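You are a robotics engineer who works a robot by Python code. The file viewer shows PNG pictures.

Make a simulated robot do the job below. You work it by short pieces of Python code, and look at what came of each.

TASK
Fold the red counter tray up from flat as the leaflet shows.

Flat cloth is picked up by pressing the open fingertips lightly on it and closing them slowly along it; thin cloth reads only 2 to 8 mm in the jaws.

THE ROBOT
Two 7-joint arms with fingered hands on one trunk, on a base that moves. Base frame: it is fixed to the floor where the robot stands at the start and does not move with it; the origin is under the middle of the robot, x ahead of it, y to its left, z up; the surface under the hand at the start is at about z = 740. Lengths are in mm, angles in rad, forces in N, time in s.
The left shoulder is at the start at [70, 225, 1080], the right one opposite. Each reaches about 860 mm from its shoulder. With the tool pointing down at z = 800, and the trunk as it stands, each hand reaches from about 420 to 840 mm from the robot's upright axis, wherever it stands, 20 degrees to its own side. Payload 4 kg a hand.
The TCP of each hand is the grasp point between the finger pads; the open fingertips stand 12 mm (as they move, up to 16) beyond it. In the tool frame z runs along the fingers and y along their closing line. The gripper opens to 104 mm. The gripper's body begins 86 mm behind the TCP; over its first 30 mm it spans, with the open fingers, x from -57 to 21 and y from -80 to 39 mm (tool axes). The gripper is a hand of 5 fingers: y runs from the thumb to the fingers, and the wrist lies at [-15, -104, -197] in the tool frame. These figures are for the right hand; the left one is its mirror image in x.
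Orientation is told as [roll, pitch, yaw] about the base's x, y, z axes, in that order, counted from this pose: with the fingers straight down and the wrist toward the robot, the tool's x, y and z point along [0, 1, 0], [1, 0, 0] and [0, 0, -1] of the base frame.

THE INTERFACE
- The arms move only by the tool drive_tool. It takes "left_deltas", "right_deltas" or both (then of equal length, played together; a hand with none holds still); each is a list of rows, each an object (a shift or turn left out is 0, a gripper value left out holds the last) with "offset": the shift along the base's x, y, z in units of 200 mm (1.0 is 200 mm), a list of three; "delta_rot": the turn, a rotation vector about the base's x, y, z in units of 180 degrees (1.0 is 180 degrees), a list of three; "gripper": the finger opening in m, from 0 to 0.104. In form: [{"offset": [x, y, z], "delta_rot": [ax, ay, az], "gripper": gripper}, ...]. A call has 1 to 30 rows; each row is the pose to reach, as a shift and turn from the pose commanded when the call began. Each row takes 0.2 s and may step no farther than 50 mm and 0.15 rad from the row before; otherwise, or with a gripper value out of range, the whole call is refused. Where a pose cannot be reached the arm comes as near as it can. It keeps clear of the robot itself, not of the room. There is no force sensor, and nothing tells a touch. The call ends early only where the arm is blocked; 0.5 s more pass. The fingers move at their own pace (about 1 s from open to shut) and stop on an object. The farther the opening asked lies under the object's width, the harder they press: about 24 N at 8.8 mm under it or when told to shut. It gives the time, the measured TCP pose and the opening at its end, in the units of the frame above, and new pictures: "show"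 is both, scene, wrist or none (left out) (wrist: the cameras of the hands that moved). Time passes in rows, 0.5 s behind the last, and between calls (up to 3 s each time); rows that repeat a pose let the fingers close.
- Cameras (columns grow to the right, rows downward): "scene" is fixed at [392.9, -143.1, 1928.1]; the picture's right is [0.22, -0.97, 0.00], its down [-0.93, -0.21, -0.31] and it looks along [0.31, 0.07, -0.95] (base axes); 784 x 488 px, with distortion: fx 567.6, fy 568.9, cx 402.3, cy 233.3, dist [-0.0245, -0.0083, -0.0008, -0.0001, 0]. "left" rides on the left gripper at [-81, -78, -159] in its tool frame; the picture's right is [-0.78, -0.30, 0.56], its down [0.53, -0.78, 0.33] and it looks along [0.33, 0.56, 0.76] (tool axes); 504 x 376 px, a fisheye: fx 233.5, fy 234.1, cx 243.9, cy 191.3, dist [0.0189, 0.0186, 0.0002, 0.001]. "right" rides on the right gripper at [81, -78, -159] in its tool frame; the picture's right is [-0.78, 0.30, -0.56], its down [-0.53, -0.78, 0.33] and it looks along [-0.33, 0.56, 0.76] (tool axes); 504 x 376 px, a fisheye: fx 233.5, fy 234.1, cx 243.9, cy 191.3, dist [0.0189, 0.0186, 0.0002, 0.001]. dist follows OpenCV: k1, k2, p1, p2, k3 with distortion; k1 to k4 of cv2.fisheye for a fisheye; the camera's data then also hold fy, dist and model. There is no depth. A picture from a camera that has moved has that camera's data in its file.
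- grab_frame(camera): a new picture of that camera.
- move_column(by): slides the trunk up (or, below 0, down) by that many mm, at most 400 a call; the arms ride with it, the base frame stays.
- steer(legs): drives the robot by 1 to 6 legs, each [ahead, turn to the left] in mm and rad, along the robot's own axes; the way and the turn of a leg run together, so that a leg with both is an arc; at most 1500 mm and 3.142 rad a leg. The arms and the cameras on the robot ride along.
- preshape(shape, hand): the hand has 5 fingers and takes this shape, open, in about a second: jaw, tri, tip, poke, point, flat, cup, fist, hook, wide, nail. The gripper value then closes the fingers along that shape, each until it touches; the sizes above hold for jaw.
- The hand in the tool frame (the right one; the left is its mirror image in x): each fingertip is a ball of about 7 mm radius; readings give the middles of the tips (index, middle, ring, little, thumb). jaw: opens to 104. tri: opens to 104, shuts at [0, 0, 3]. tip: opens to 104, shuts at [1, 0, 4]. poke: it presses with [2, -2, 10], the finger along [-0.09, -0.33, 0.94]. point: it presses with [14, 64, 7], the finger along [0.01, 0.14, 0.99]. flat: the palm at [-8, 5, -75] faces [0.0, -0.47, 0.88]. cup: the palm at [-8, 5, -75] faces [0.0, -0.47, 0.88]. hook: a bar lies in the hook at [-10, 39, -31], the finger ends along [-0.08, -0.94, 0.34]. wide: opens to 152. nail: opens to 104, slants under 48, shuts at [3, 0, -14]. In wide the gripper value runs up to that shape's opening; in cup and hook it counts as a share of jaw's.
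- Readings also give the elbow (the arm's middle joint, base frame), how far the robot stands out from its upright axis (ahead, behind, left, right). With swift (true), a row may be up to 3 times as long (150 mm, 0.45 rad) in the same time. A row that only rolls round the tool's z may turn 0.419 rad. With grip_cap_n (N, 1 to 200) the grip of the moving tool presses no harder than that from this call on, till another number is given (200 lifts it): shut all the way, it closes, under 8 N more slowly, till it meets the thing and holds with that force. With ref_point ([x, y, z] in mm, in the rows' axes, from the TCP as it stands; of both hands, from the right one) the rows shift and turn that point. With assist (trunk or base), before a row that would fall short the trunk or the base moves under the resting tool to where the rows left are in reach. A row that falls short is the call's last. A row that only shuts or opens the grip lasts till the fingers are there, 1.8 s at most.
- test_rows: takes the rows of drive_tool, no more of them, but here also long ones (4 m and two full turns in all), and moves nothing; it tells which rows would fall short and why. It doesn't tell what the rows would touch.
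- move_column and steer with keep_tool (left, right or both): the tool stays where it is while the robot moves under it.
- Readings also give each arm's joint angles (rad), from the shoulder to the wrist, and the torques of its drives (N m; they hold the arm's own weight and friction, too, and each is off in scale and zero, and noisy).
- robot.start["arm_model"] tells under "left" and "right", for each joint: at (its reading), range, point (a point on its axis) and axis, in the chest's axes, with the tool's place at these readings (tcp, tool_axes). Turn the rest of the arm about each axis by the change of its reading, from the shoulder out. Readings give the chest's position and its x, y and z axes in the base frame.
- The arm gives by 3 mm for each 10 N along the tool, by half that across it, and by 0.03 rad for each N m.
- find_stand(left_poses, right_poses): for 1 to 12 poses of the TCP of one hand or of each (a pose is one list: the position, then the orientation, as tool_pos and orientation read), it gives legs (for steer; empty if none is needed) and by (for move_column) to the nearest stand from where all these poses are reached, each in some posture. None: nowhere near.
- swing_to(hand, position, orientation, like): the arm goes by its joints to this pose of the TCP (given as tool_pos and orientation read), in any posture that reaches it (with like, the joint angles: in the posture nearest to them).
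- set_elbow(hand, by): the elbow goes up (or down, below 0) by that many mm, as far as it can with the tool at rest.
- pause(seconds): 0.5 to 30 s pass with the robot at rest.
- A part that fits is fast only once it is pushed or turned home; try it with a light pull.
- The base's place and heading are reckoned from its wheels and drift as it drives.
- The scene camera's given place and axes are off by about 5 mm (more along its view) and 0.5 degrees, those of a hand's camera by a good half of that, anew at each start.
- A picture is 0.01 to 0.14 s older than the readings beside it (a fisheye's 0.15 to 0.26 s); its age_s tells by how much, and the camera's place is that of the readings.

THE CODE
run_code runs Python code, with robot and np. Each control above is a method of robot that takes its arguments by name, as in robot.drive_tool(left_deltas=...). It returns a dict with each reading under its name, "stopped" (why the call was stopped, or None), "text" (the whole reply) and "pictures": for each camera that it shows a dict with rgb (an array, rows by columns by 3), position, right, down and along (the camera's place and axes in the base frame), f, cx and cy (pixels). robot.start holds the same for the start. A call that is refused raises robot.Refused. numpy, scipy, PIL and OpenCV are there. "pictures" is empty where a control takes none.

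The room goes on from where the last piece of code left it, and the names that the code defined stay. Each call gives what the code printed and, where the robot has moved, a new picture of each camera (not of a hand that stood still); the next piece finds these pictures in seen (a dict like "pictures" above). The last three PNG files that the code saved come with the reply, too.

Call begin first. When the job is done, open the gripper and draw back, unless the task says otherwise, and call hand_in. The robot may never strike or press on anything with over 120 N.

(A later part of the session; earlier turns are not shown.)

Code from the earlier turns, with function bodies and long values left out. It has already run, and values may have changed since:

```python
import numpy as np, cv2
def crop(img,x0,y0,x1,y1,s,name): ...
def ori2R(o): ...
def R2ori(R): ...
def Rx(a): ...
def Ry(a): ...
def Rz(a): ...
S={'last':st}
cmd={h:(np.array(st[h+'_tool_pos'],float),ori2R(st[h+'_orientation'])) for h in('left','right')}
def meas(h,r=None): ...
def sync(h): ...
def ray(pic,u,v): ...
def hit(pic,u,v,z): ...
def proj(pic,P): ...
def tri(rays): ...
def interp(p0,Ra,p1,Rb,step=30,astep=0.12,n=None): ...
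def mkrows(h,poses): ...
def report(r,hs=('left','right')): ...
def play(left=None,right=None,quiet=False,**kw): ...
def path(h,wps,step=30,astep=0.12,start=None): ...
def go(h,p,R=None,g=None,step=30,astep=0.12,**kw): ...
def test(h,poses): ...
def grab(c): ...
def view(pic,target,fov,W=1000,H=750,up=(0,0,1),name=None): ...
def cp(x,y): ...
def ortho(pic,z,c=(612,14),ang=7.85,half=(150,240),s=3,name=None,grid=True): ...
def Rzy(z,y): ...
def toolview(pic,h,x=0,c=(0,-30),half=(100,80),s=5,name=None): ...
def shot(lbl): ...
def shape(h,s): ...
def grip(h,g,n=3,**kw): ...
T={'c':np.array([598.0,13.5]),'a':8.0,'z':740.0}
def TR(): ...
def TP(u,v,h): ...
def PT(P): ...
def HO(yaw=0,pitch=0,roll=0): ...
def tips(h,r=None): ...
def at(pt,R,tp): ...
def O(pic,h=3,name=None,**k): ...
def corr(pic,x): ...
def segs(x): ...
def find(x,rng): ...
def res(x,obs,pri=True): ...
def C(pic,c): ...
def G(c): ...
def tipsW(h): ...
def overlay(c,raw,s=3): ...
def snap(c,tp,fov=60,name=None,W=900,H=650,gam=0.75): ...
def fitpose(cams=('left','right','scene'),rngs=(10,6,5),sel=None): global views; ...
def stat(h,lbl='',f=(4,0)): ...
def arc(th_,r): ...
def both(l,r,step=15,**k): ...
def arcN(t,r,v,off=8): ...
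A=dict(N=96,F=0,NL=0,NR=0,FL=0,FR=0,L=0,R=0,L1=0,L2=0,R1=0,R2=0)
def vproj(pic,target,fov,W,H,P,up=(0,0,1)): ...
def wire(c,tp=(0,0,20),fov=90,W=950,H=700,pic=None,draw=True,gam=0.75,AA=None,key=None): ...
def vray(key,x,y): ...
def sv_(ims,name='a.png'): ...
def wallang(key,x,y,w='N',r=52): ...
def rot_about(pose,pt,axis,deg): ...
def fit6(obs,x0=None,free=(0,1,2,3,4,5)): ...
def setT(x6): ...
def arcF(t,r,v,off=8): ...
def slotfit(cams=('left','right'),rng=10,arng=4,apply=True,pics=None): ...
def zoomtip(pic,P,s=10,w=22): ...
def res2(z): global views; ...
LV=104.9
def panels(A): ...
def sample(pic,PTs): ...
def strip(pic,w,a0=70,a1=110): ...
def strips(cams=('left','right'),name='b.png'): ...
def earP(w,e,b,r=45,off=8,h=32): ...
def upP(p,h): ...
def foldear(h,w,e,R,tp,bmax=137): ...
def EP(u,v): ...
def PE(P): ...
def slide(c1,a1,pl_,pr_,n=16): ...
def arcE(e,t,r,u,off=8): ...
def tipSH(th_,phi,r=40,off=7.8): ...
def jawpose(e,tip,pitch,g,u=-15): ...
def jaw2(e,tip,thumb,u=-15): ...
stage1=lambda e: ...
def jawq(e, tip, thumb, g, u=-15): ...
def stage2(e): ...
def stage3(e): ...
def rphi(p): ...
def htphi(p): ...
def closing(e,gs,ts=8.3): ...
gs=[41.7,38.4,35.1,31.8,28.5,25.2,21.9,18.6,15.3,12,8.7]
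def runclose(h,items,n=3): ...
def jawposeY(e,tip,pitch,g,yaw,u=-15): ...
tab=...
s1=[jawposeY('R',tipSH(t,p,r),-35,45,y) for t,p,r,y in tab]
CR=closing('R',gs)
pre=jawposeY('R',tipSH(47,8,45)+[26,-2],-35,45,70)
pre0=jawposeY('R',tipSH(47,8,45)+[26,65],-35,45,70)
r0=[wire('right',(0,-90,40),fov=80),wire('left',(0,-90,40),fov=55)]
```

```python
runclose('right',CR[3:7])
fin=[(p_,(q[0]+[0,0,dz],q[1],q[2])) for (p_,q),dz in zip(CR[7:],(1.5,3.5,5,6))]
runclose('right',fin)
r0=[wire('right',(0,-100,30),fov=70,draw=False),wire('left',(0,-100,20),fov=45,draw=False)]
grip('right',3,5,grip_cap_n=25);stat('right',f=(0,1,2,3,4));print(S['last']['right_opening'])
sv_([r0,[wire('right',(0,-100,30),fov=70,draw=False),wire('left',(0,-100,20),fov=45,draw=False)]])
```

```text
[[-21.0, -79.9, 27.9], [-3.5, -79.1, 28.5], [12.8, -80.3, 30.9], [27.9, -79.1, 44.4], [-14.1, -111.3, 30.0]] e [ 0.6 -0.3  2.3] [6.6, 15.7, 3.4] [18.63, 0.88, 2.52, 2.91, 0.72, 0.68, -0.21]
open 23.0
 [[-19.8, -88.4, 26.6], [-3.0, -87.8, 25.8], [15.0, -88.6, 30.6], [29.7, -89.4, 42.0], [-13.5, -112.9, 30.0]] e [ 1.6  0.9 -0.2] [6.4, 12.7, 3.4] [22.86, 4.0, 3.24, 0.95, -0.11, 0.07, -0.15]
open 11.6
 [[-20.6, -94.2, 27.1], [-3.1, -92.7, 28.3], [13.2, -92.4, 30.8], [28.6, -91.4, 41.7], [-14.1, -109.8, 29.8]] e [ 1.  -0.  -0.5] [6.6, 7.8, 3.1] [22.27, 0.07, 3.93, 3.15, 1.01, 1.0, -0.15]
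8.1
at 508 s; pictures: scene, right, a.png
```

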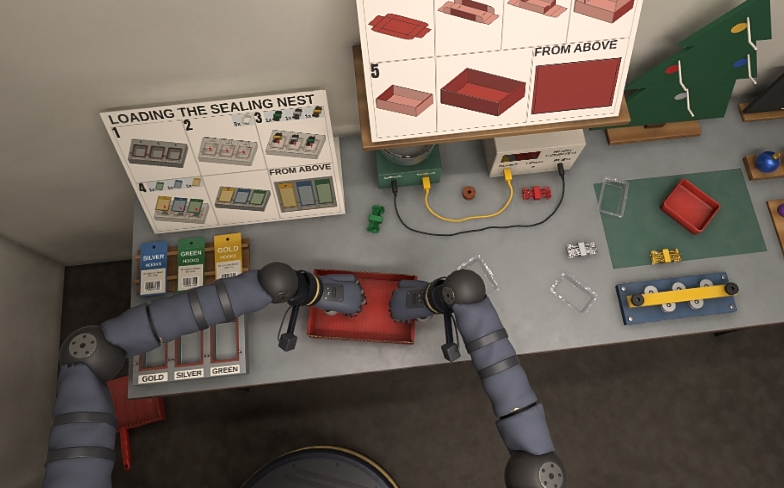

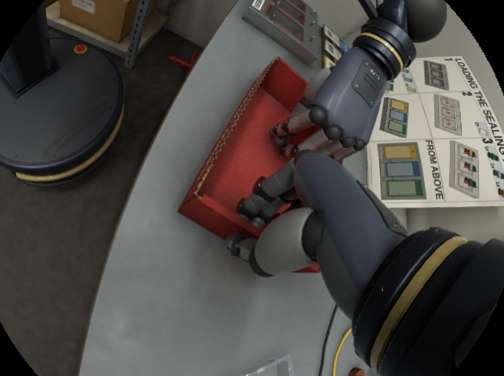

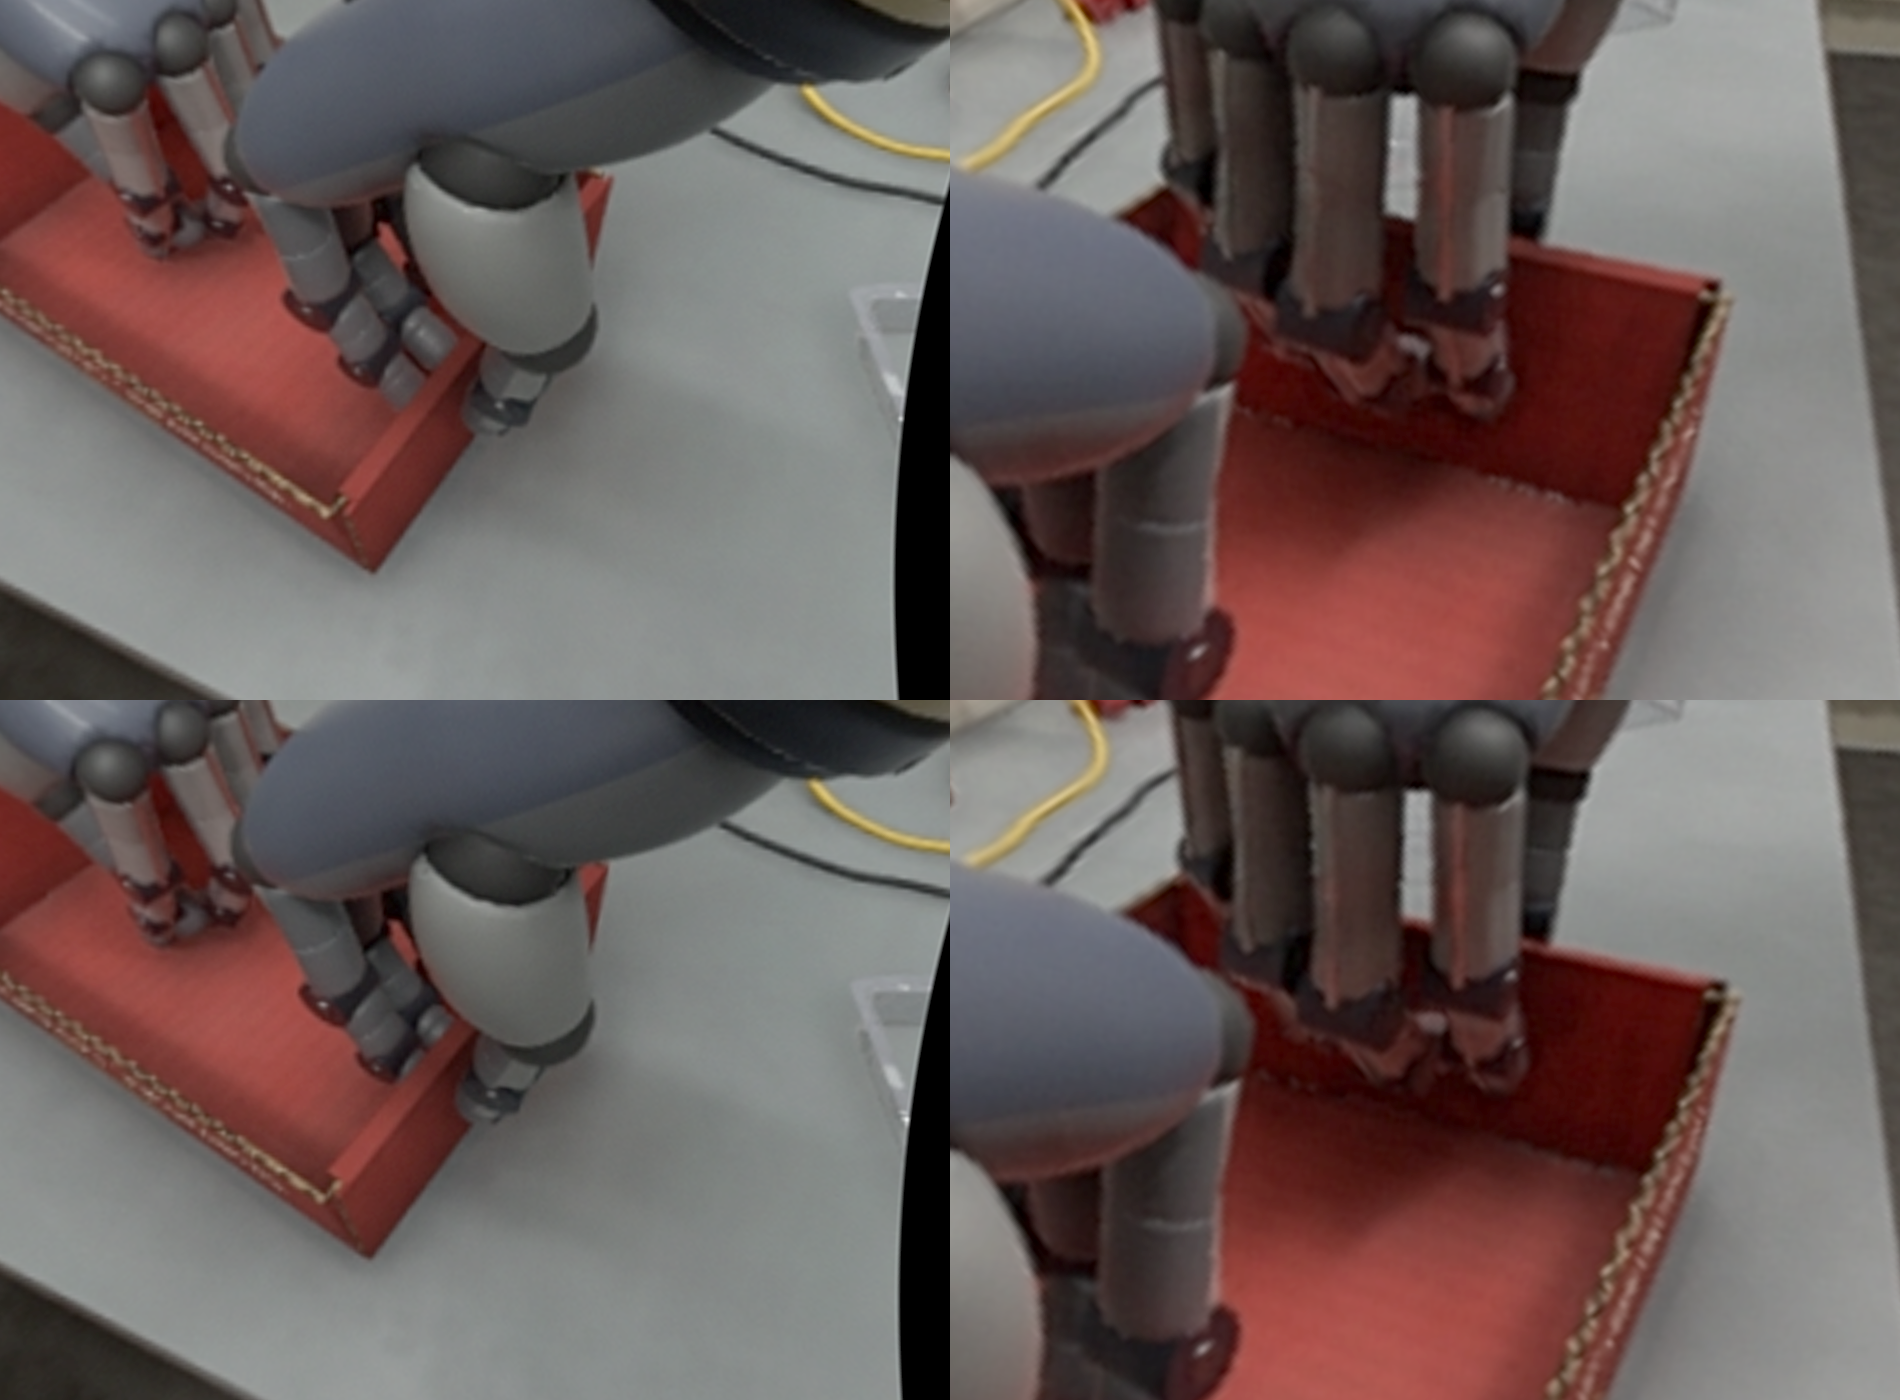

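```python
p,R=cmd['right']
play(right=[(p+[0,0,d],R,0) for d in (0,-1.5,-3,-3,-3)],quiet=True);stat('right',f=(0,1,2,3,4));print(S['last']['right_opening'])
r0=[wire('right',(0,-100,30),fov=70,draw=False),wire('left',(0,-100,20),fov=45,draw=False)]
play(right=[(p+[0,0,-1],R,g) for g in (6,6,10,10,14,14,18,18,22,22,26,26,30,30)],quiet=True);stat('right',f=(0,1,2,3,4));print(S['last']['right_opening'])
sv_([r0,[wire('right',(0,-100,30),fov=70,draw=False),wire('left',(0,-100,20),fov=45,draw=False)]])
```

```text
[[-23.2, -93.6, 27.8], [-3.4, -93.4, 29.2], [13.7, -92.8, 32.0], [29.4, -93.1, 42.7], [-13.9, -108.5, 31.1]] e [1.9 0.9 3.1] [10.1, 7.4, 3.0] [18.9, 1.25, 2.06, 2.04, 0.51, 0.03, -0.17]
4.3
 [[-20.2, -80.7, 24.6], [-3.4, -80.4, 24.9], [14.6, -79.7, 28.8], [28.9, -76.6, 40.9], [-13.8, -125.1, 31.8]] e [ 1.1 -0.4  0.9] [6.3, 21.9, 4.3] [21.13, 2.34, 3.32, 2.44, 0.63, 0.45, -0.2]
31.5
at 513 s; pictures: scene, right, a.png
```

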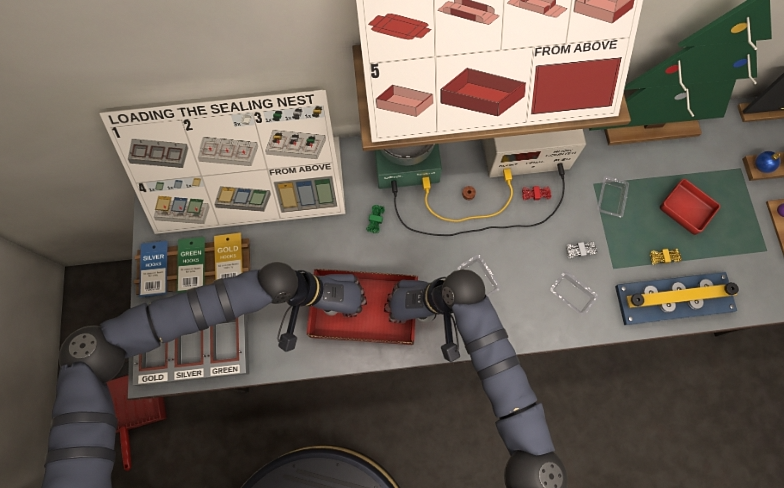

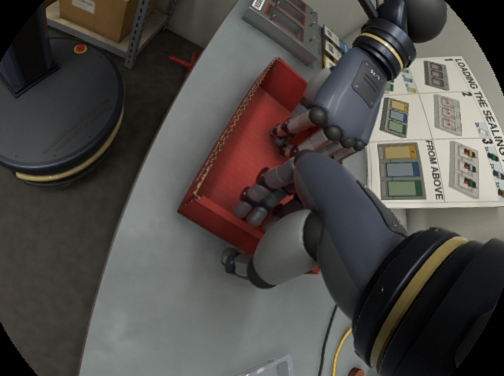

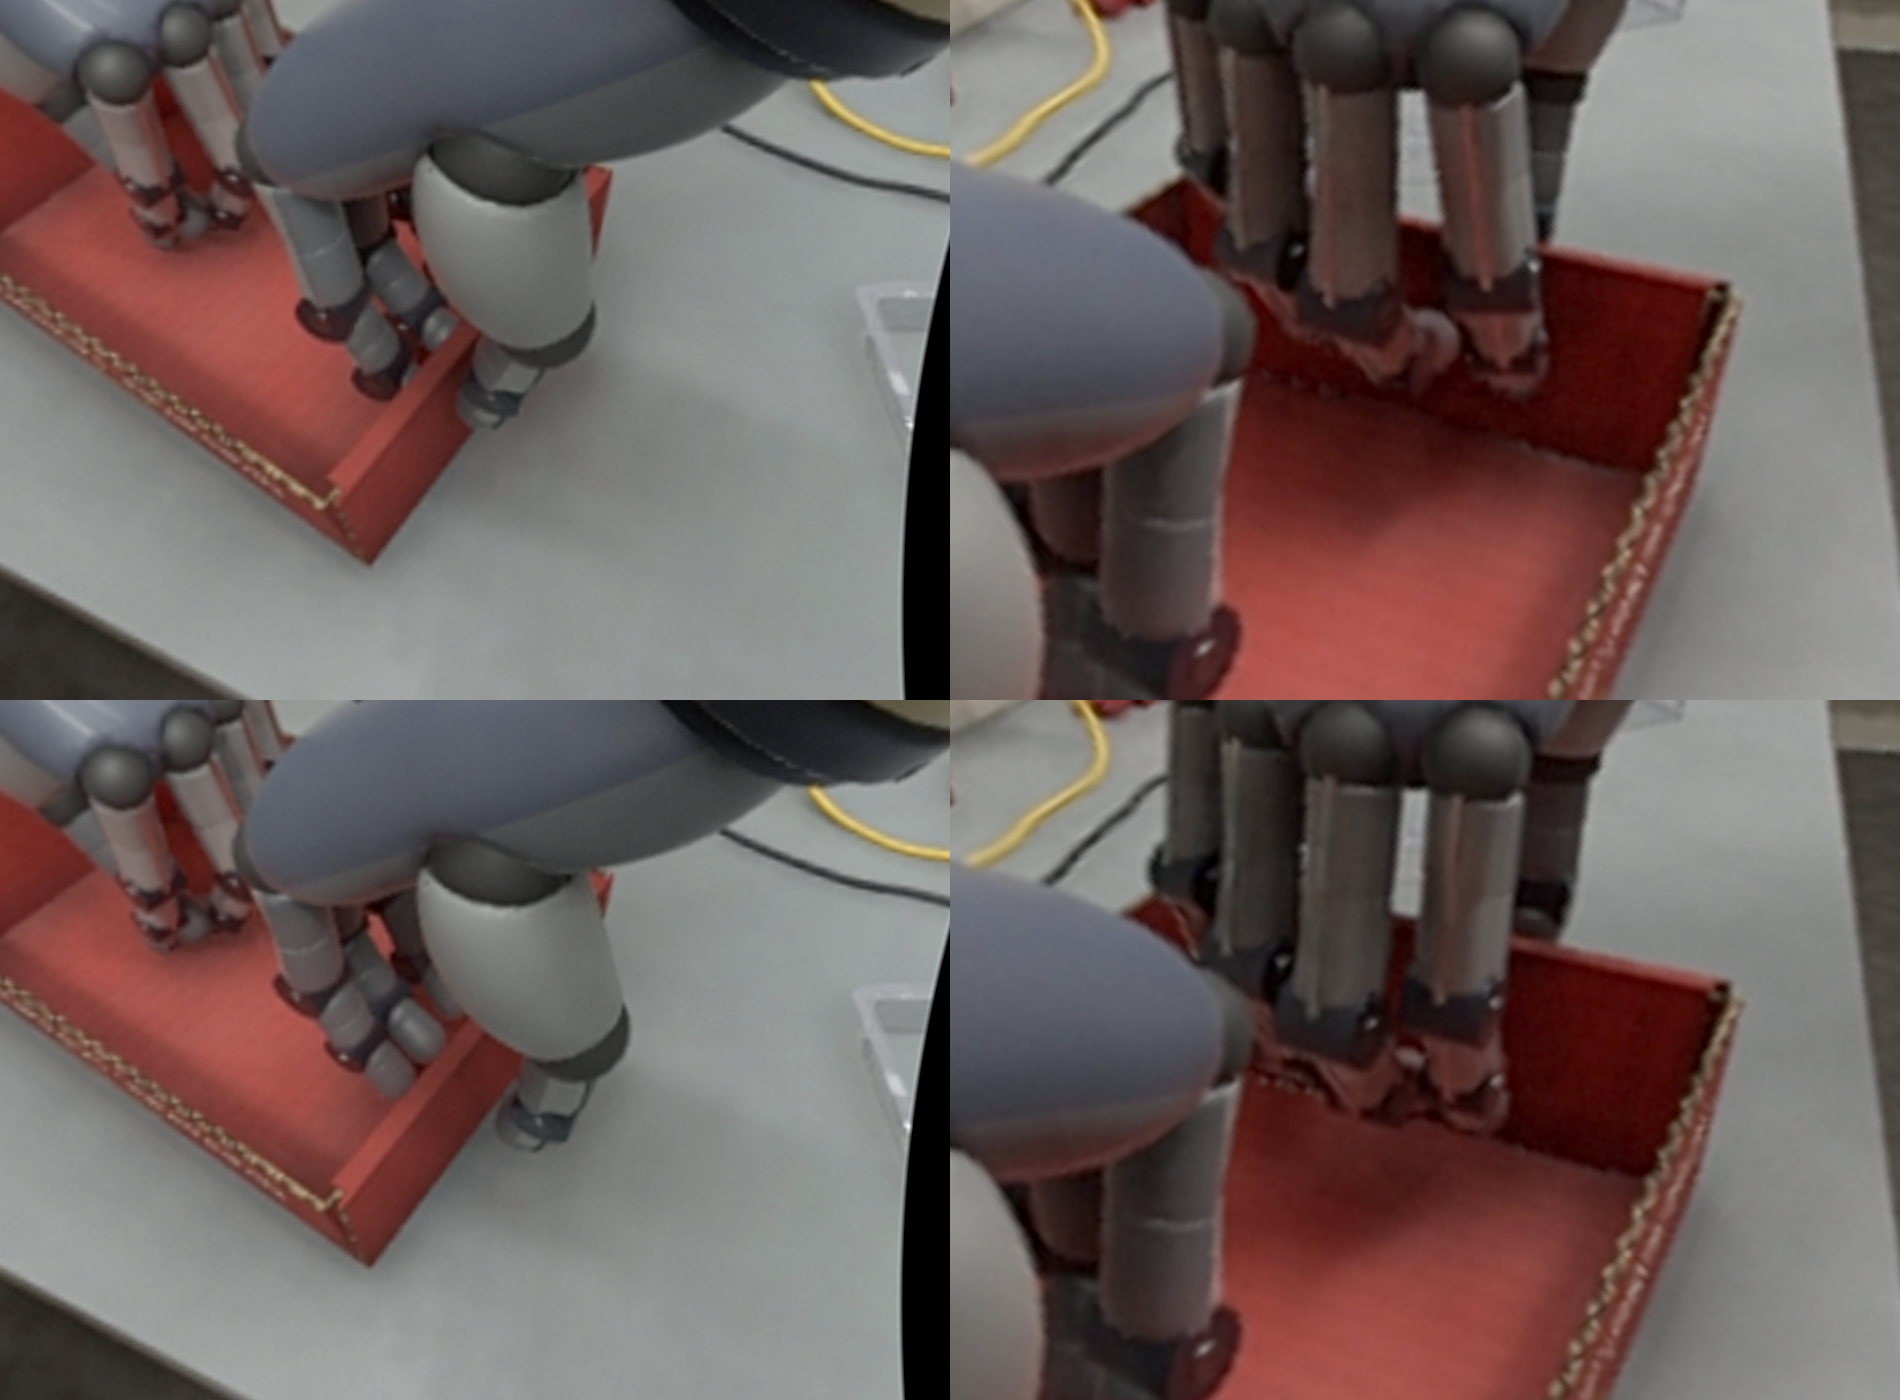

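```python
p,R=cmd['right']
r=play(right=path('right',[(p+np.array([0,0,85.]),R)],step=12),grip_cap_n=200)
print(cmd['right'][0], cmd['left'][0])
```

```text
right pos [ 586.3 -120.1  857. ] err [ 2.2 -0.1  1.4] aerr [ 0.1 -0.1  0. ] open 31.5 q [1.33, 0.51, -1.204, 1.227, 1.751, -1.473, -1.072] elb [360.4, -369.1, 1021.1]
[ 584.12496769 -120.0449681   855.57790975] [567.58378957  17.8177727  746.        ]
at 515 s; pictures: scene, right
```

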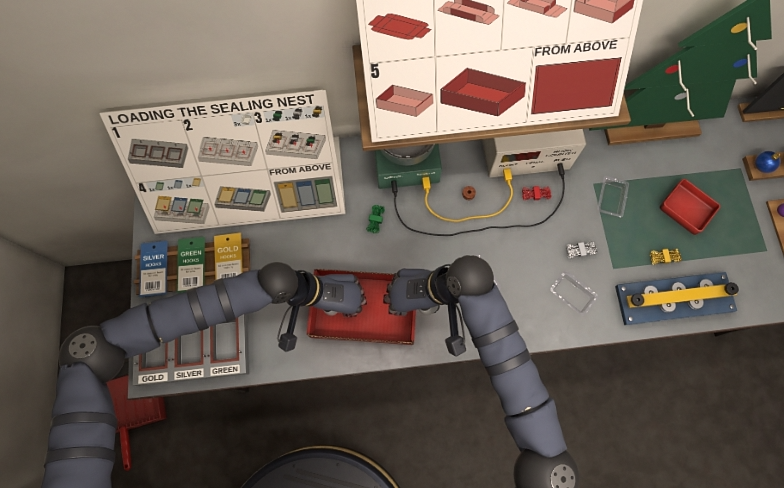

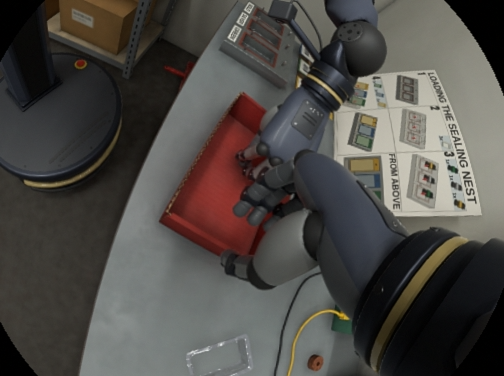

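```python
p,R=cmd['left']
r=play(left=path('left',[(p+np.array([0,0,12.]),R),(p+np.array([0,0,115.]),R)],step=12))
import inspect
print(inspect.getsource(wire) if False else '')
print(A, T)
```

```text
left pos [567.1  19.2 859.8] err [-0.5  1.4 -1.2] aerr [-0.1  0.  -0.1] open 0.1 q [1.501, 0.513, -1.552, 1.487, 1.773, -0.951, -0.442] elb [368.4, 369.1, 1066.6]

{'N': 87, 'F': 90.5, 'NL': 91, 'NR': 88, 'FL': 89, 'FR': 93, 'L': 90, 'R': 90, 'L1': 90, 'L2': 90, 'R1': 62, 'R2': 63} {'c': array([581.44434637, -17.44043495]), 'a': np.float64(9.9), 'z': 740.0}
at 517 s; pictures: scene, left
```

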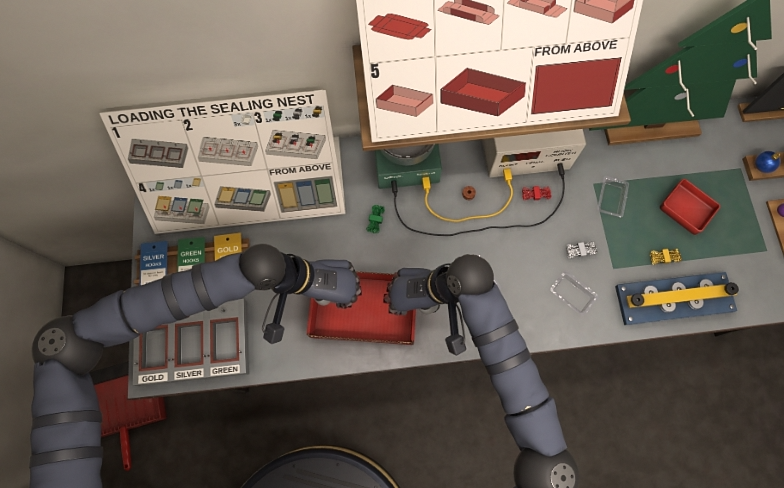

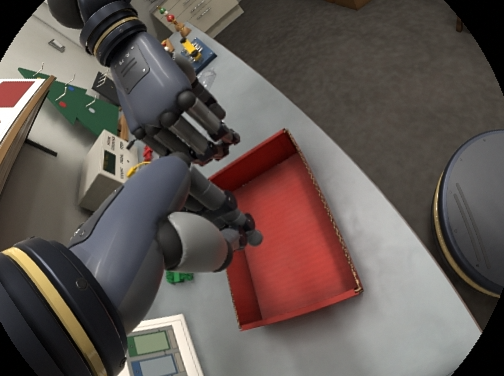

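```python
pl,Rl=cmd['left']; pr,Rr=cmd['right']
both([(pl+np.array([0,70,20.]),Rl)],[(pr+np.array([0,-30,20.]),Rr)],20)
A['R1']=90;A['R2']=90
import inspect
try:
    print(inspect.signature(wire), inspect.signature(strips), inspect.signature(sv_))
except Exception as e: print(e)
```

```text
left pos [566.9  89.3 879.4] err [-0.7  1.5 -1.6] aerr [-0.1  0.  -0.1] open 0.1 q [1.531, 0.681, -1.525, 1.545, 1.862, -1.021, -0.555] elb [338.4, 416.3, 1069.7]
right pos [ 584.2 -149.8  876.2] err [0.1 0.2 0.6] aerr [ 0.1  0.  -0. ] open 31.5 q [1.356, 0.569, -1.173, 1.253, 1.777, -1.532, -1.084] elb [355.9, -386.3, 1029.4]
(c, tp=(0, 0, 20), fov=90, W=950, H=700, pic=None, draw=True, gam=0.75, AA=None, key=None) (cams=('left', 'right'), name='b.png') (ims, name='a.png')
at 519 s; pictures: scene, right, left
```

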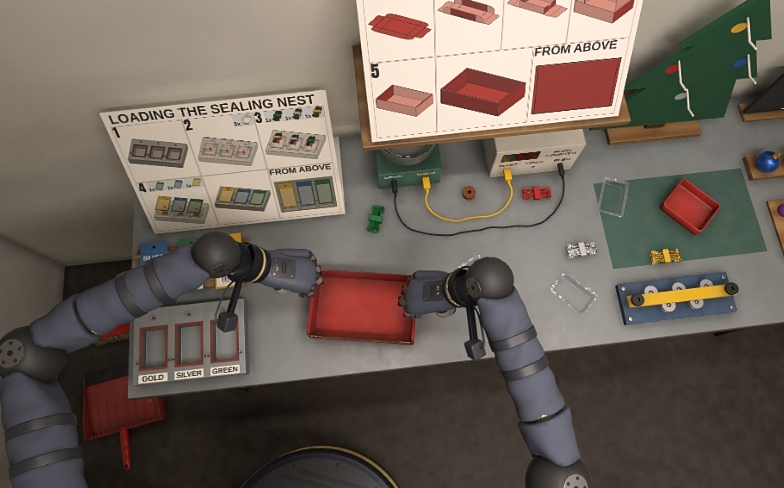

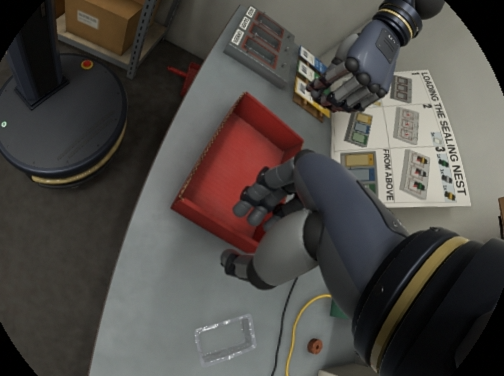

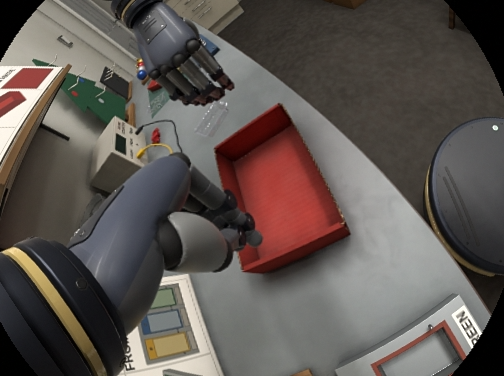

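```python
pl_=G('left'); pr_=G('right')
a1=wire('left',(0,0,20),60,pic=pl_,draw=False); a2=wire('left',(0,0,20),60,pic=pl_)
b1=wire('right',(0,0,20),60,pic=pr_,draw=False); b2=wire('right',(0,0,20),60,pic=pr_)
sv_([[a1,a2],[b1,b2]])
print(strips())
```

```text
None
at 519 s; pictures: a.png, b.png
```

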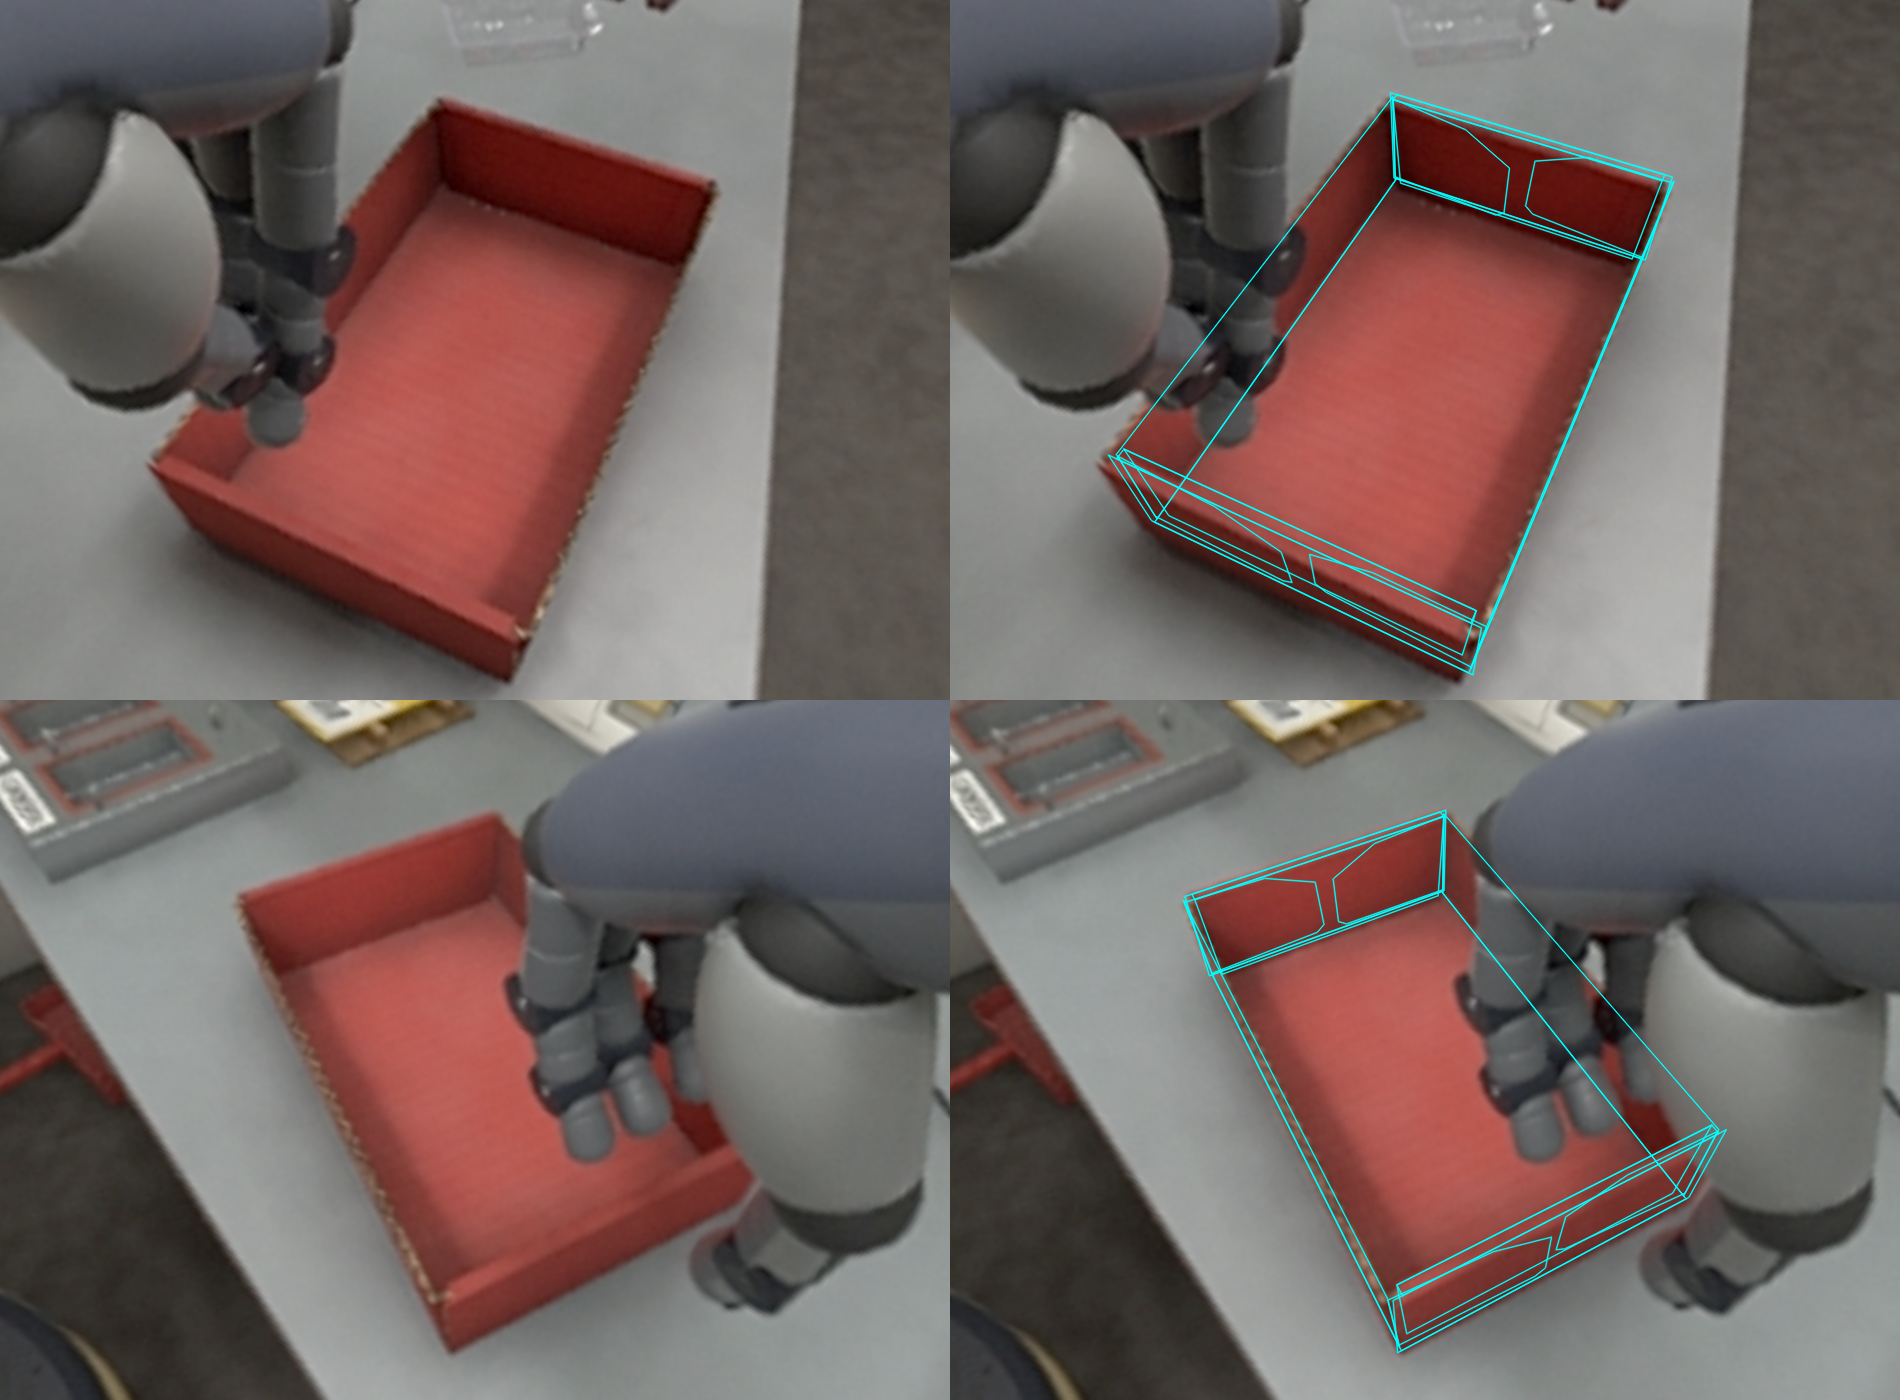

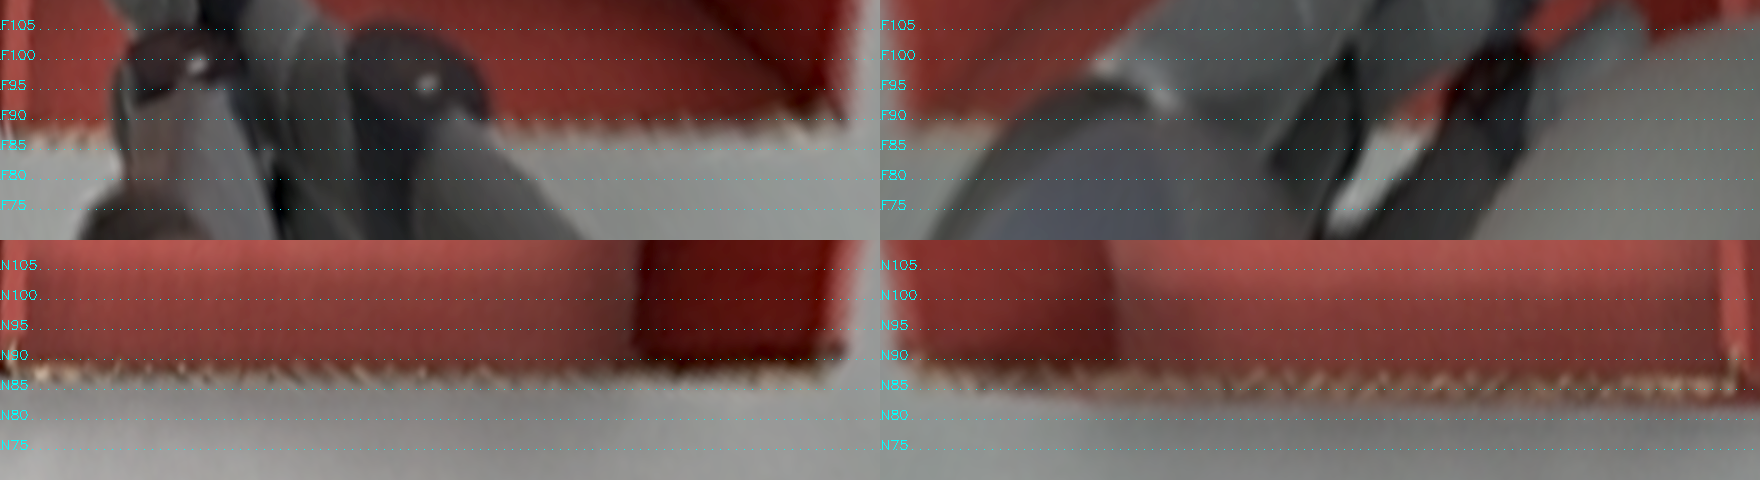

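```python
a1=wire('left',(0,-100,20),26,pic=pl_,draw=False,gam=0.6)
b1=wire('right',(0,100,20),24,pic=pr_,draw=False,gam=0.6)
sv_([[a1,b1]])
print(pl_['position'],pr_['position'])
```

```text
[ 468.64463978  143.98424695 1035.80313437] [ 514.26569142 -224.23994426 1047.0985305 ]
at 519 s; pictures: a.png
```

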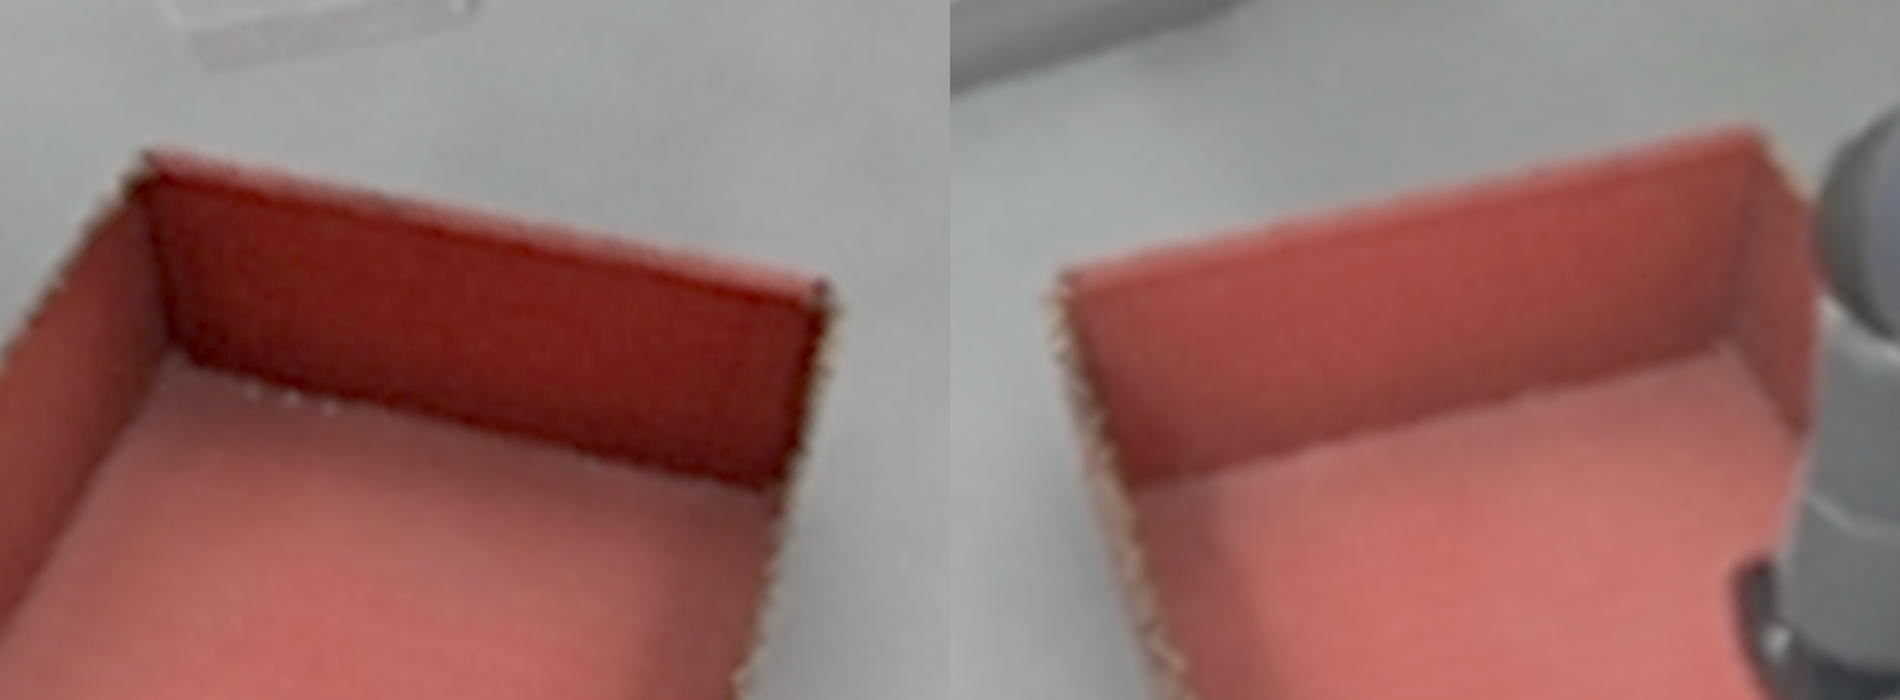

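```python
pl,Rl=cmd['left']; pr,Rr=cmd['right']
print(test('right',[(pr+np.array([-10,-120,50.]),Rr)]))
go('right',pr+np.array([-10,-120,50.]),Rr,step=25)
tgt=pl+np.array([45,-150,-35.])
print(test('left',[(tgt,Rl)]))
go('left',tgt,Rl,step=20)
pl2=G('left')
a1=wire('left',(0,-100,20),38,pic=pl2,draw=False,gam=0.6); a2=wire('left',(0,-100,20),38,pic=pl2,gam=0.6)
sv_([[a1,a2]]); print(pl2['position'])
```

```text
every row is in reach
right fingertips at the last pose, as now bent (base frame): [[565.0, -250.0, 920.0], [582.0, -247.0, 920.0], [598.0, -244.0, 924.0], [613.0, -238.0, 936.0], [579.0, -293.0, 927.0]]
{'stopped': None, 'text': 'every row is in reach\nright fingertips at the last pose, as now bent (base frame): [[565.0, -250.0, 920.0], [582.0, -247.0, 920.0], [598.0, -244.0, 924.0], [613.0, -238.0, 936.0], [579.0, -293.0, 927.0]]', 'every row is in reach': '', 'right fingertips at the last pose, as now bent (base frame)': [[565.0, -250.0, 920.0], [582.0, -247.0, 920.0], [598.0, -244.0, 924.0], [613.0, -238.0, 936.0], [579.0, -293.0, 927.0]], 'pictures': {}}
right pos [ 575.6 -269.8  926.2] err [1.5 0.2 0.6] aerr [-0.   0.1 -0.1] open 31.5 q [1.407, 0.768, -1.117, 1.213, 1.854, -1.7, -1.251] elb [316.7, -439.4, 1056.6]
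every row is in reach
left fingertips at the last pose, as now bent (base frame): [[606.0, -60.0, 844.0], [625.0, -61.0, 841.0], [641.0, -59.0, 844.0], [656.0, -57.0, 858.0], [617.0, -71.0, 848.0]]
{'stopped': None, 'text': 'every row is in reach\nleft fingertips at the last pose, as now bent (base frame): [[606.0, -60.0, 844.0], [625.0, -61.0, 841.0], [641.0, -59.0, 844.0], [656.0, -57.0, 858.0], [617.0, -71.0, 848.0]]', 'every row is in reach': '', 'left fingertips at the last pose, as now bent (base frame)': [[606.0, -60.0, 844.0], [625.0, -61.0, 841.0], [641.0, -59.0, 844.0], [656.0, -57.0, 858.0], [617.0, -71.0, 848.0]], 'pictures': {}}
left pos [613.  -62.5 844.2] err [ 0.4 -0.3 -1.8] aerr [-0.2  0.1 -0.3] open 0.1 q [1.499, 0.208, -1.567, 1.115, 1.822, -0.951, -0.525] elb [395.8, 272.8, 1055.1]
[ 516.74360728  -10.21312539 1001.10152648]
at 523 s; pictures: scene, right, left, a.png
```

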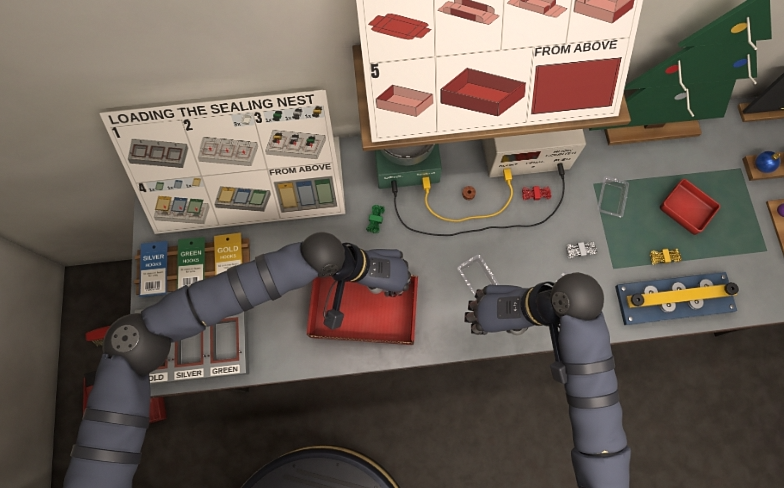

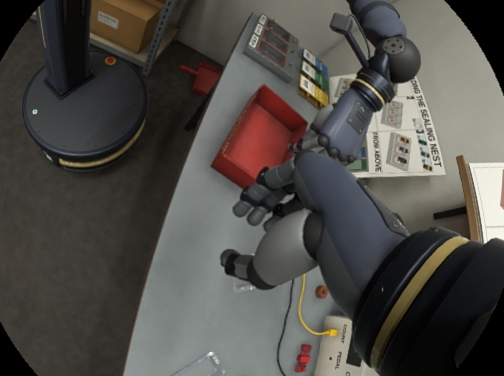

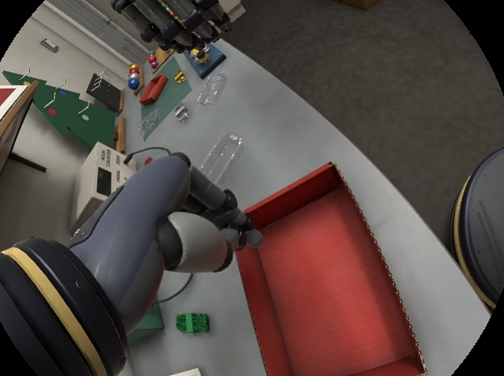

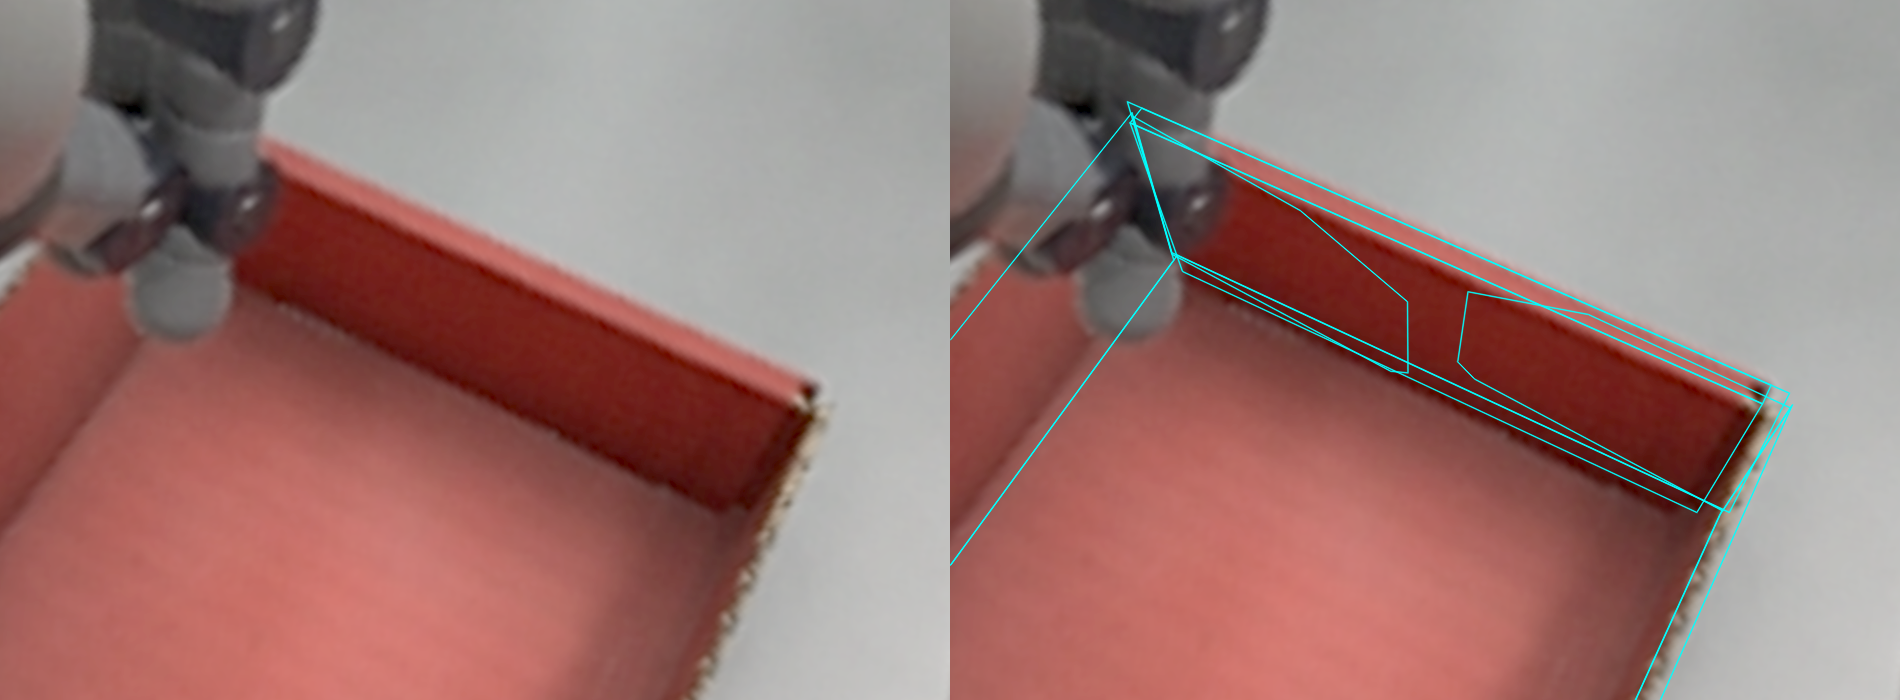

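```python
pl,Rl=cmd['left']
go('left',pl+np.array([10,15,0.]),Rl,step=20)
pl3=G('left')
a1=wire('left',(0,100,20),40,pic=pl3,draw=False,gam=0.6); a2=wire('left',(0,100,20),40,pic=pl3,gam=0.6)
sv_([[a1,a2]]); print(pl3['position'])
strips(('left',))
```

```text
left pos [624.2 -47.1 845.8] err [ 1.6  0.1 -0.2] aerr [-0.1  0.  -0.1] open 0.1 q [1.492, 0.225, -1.546, 1.084, 1.838, -0.976, -0.579] elb [395.8, 279.7, 1056.7]
[ 527.14746759    6.67637894 1001.70862221]
at 523 s; pictures: scene, left, a.png, b.png
```

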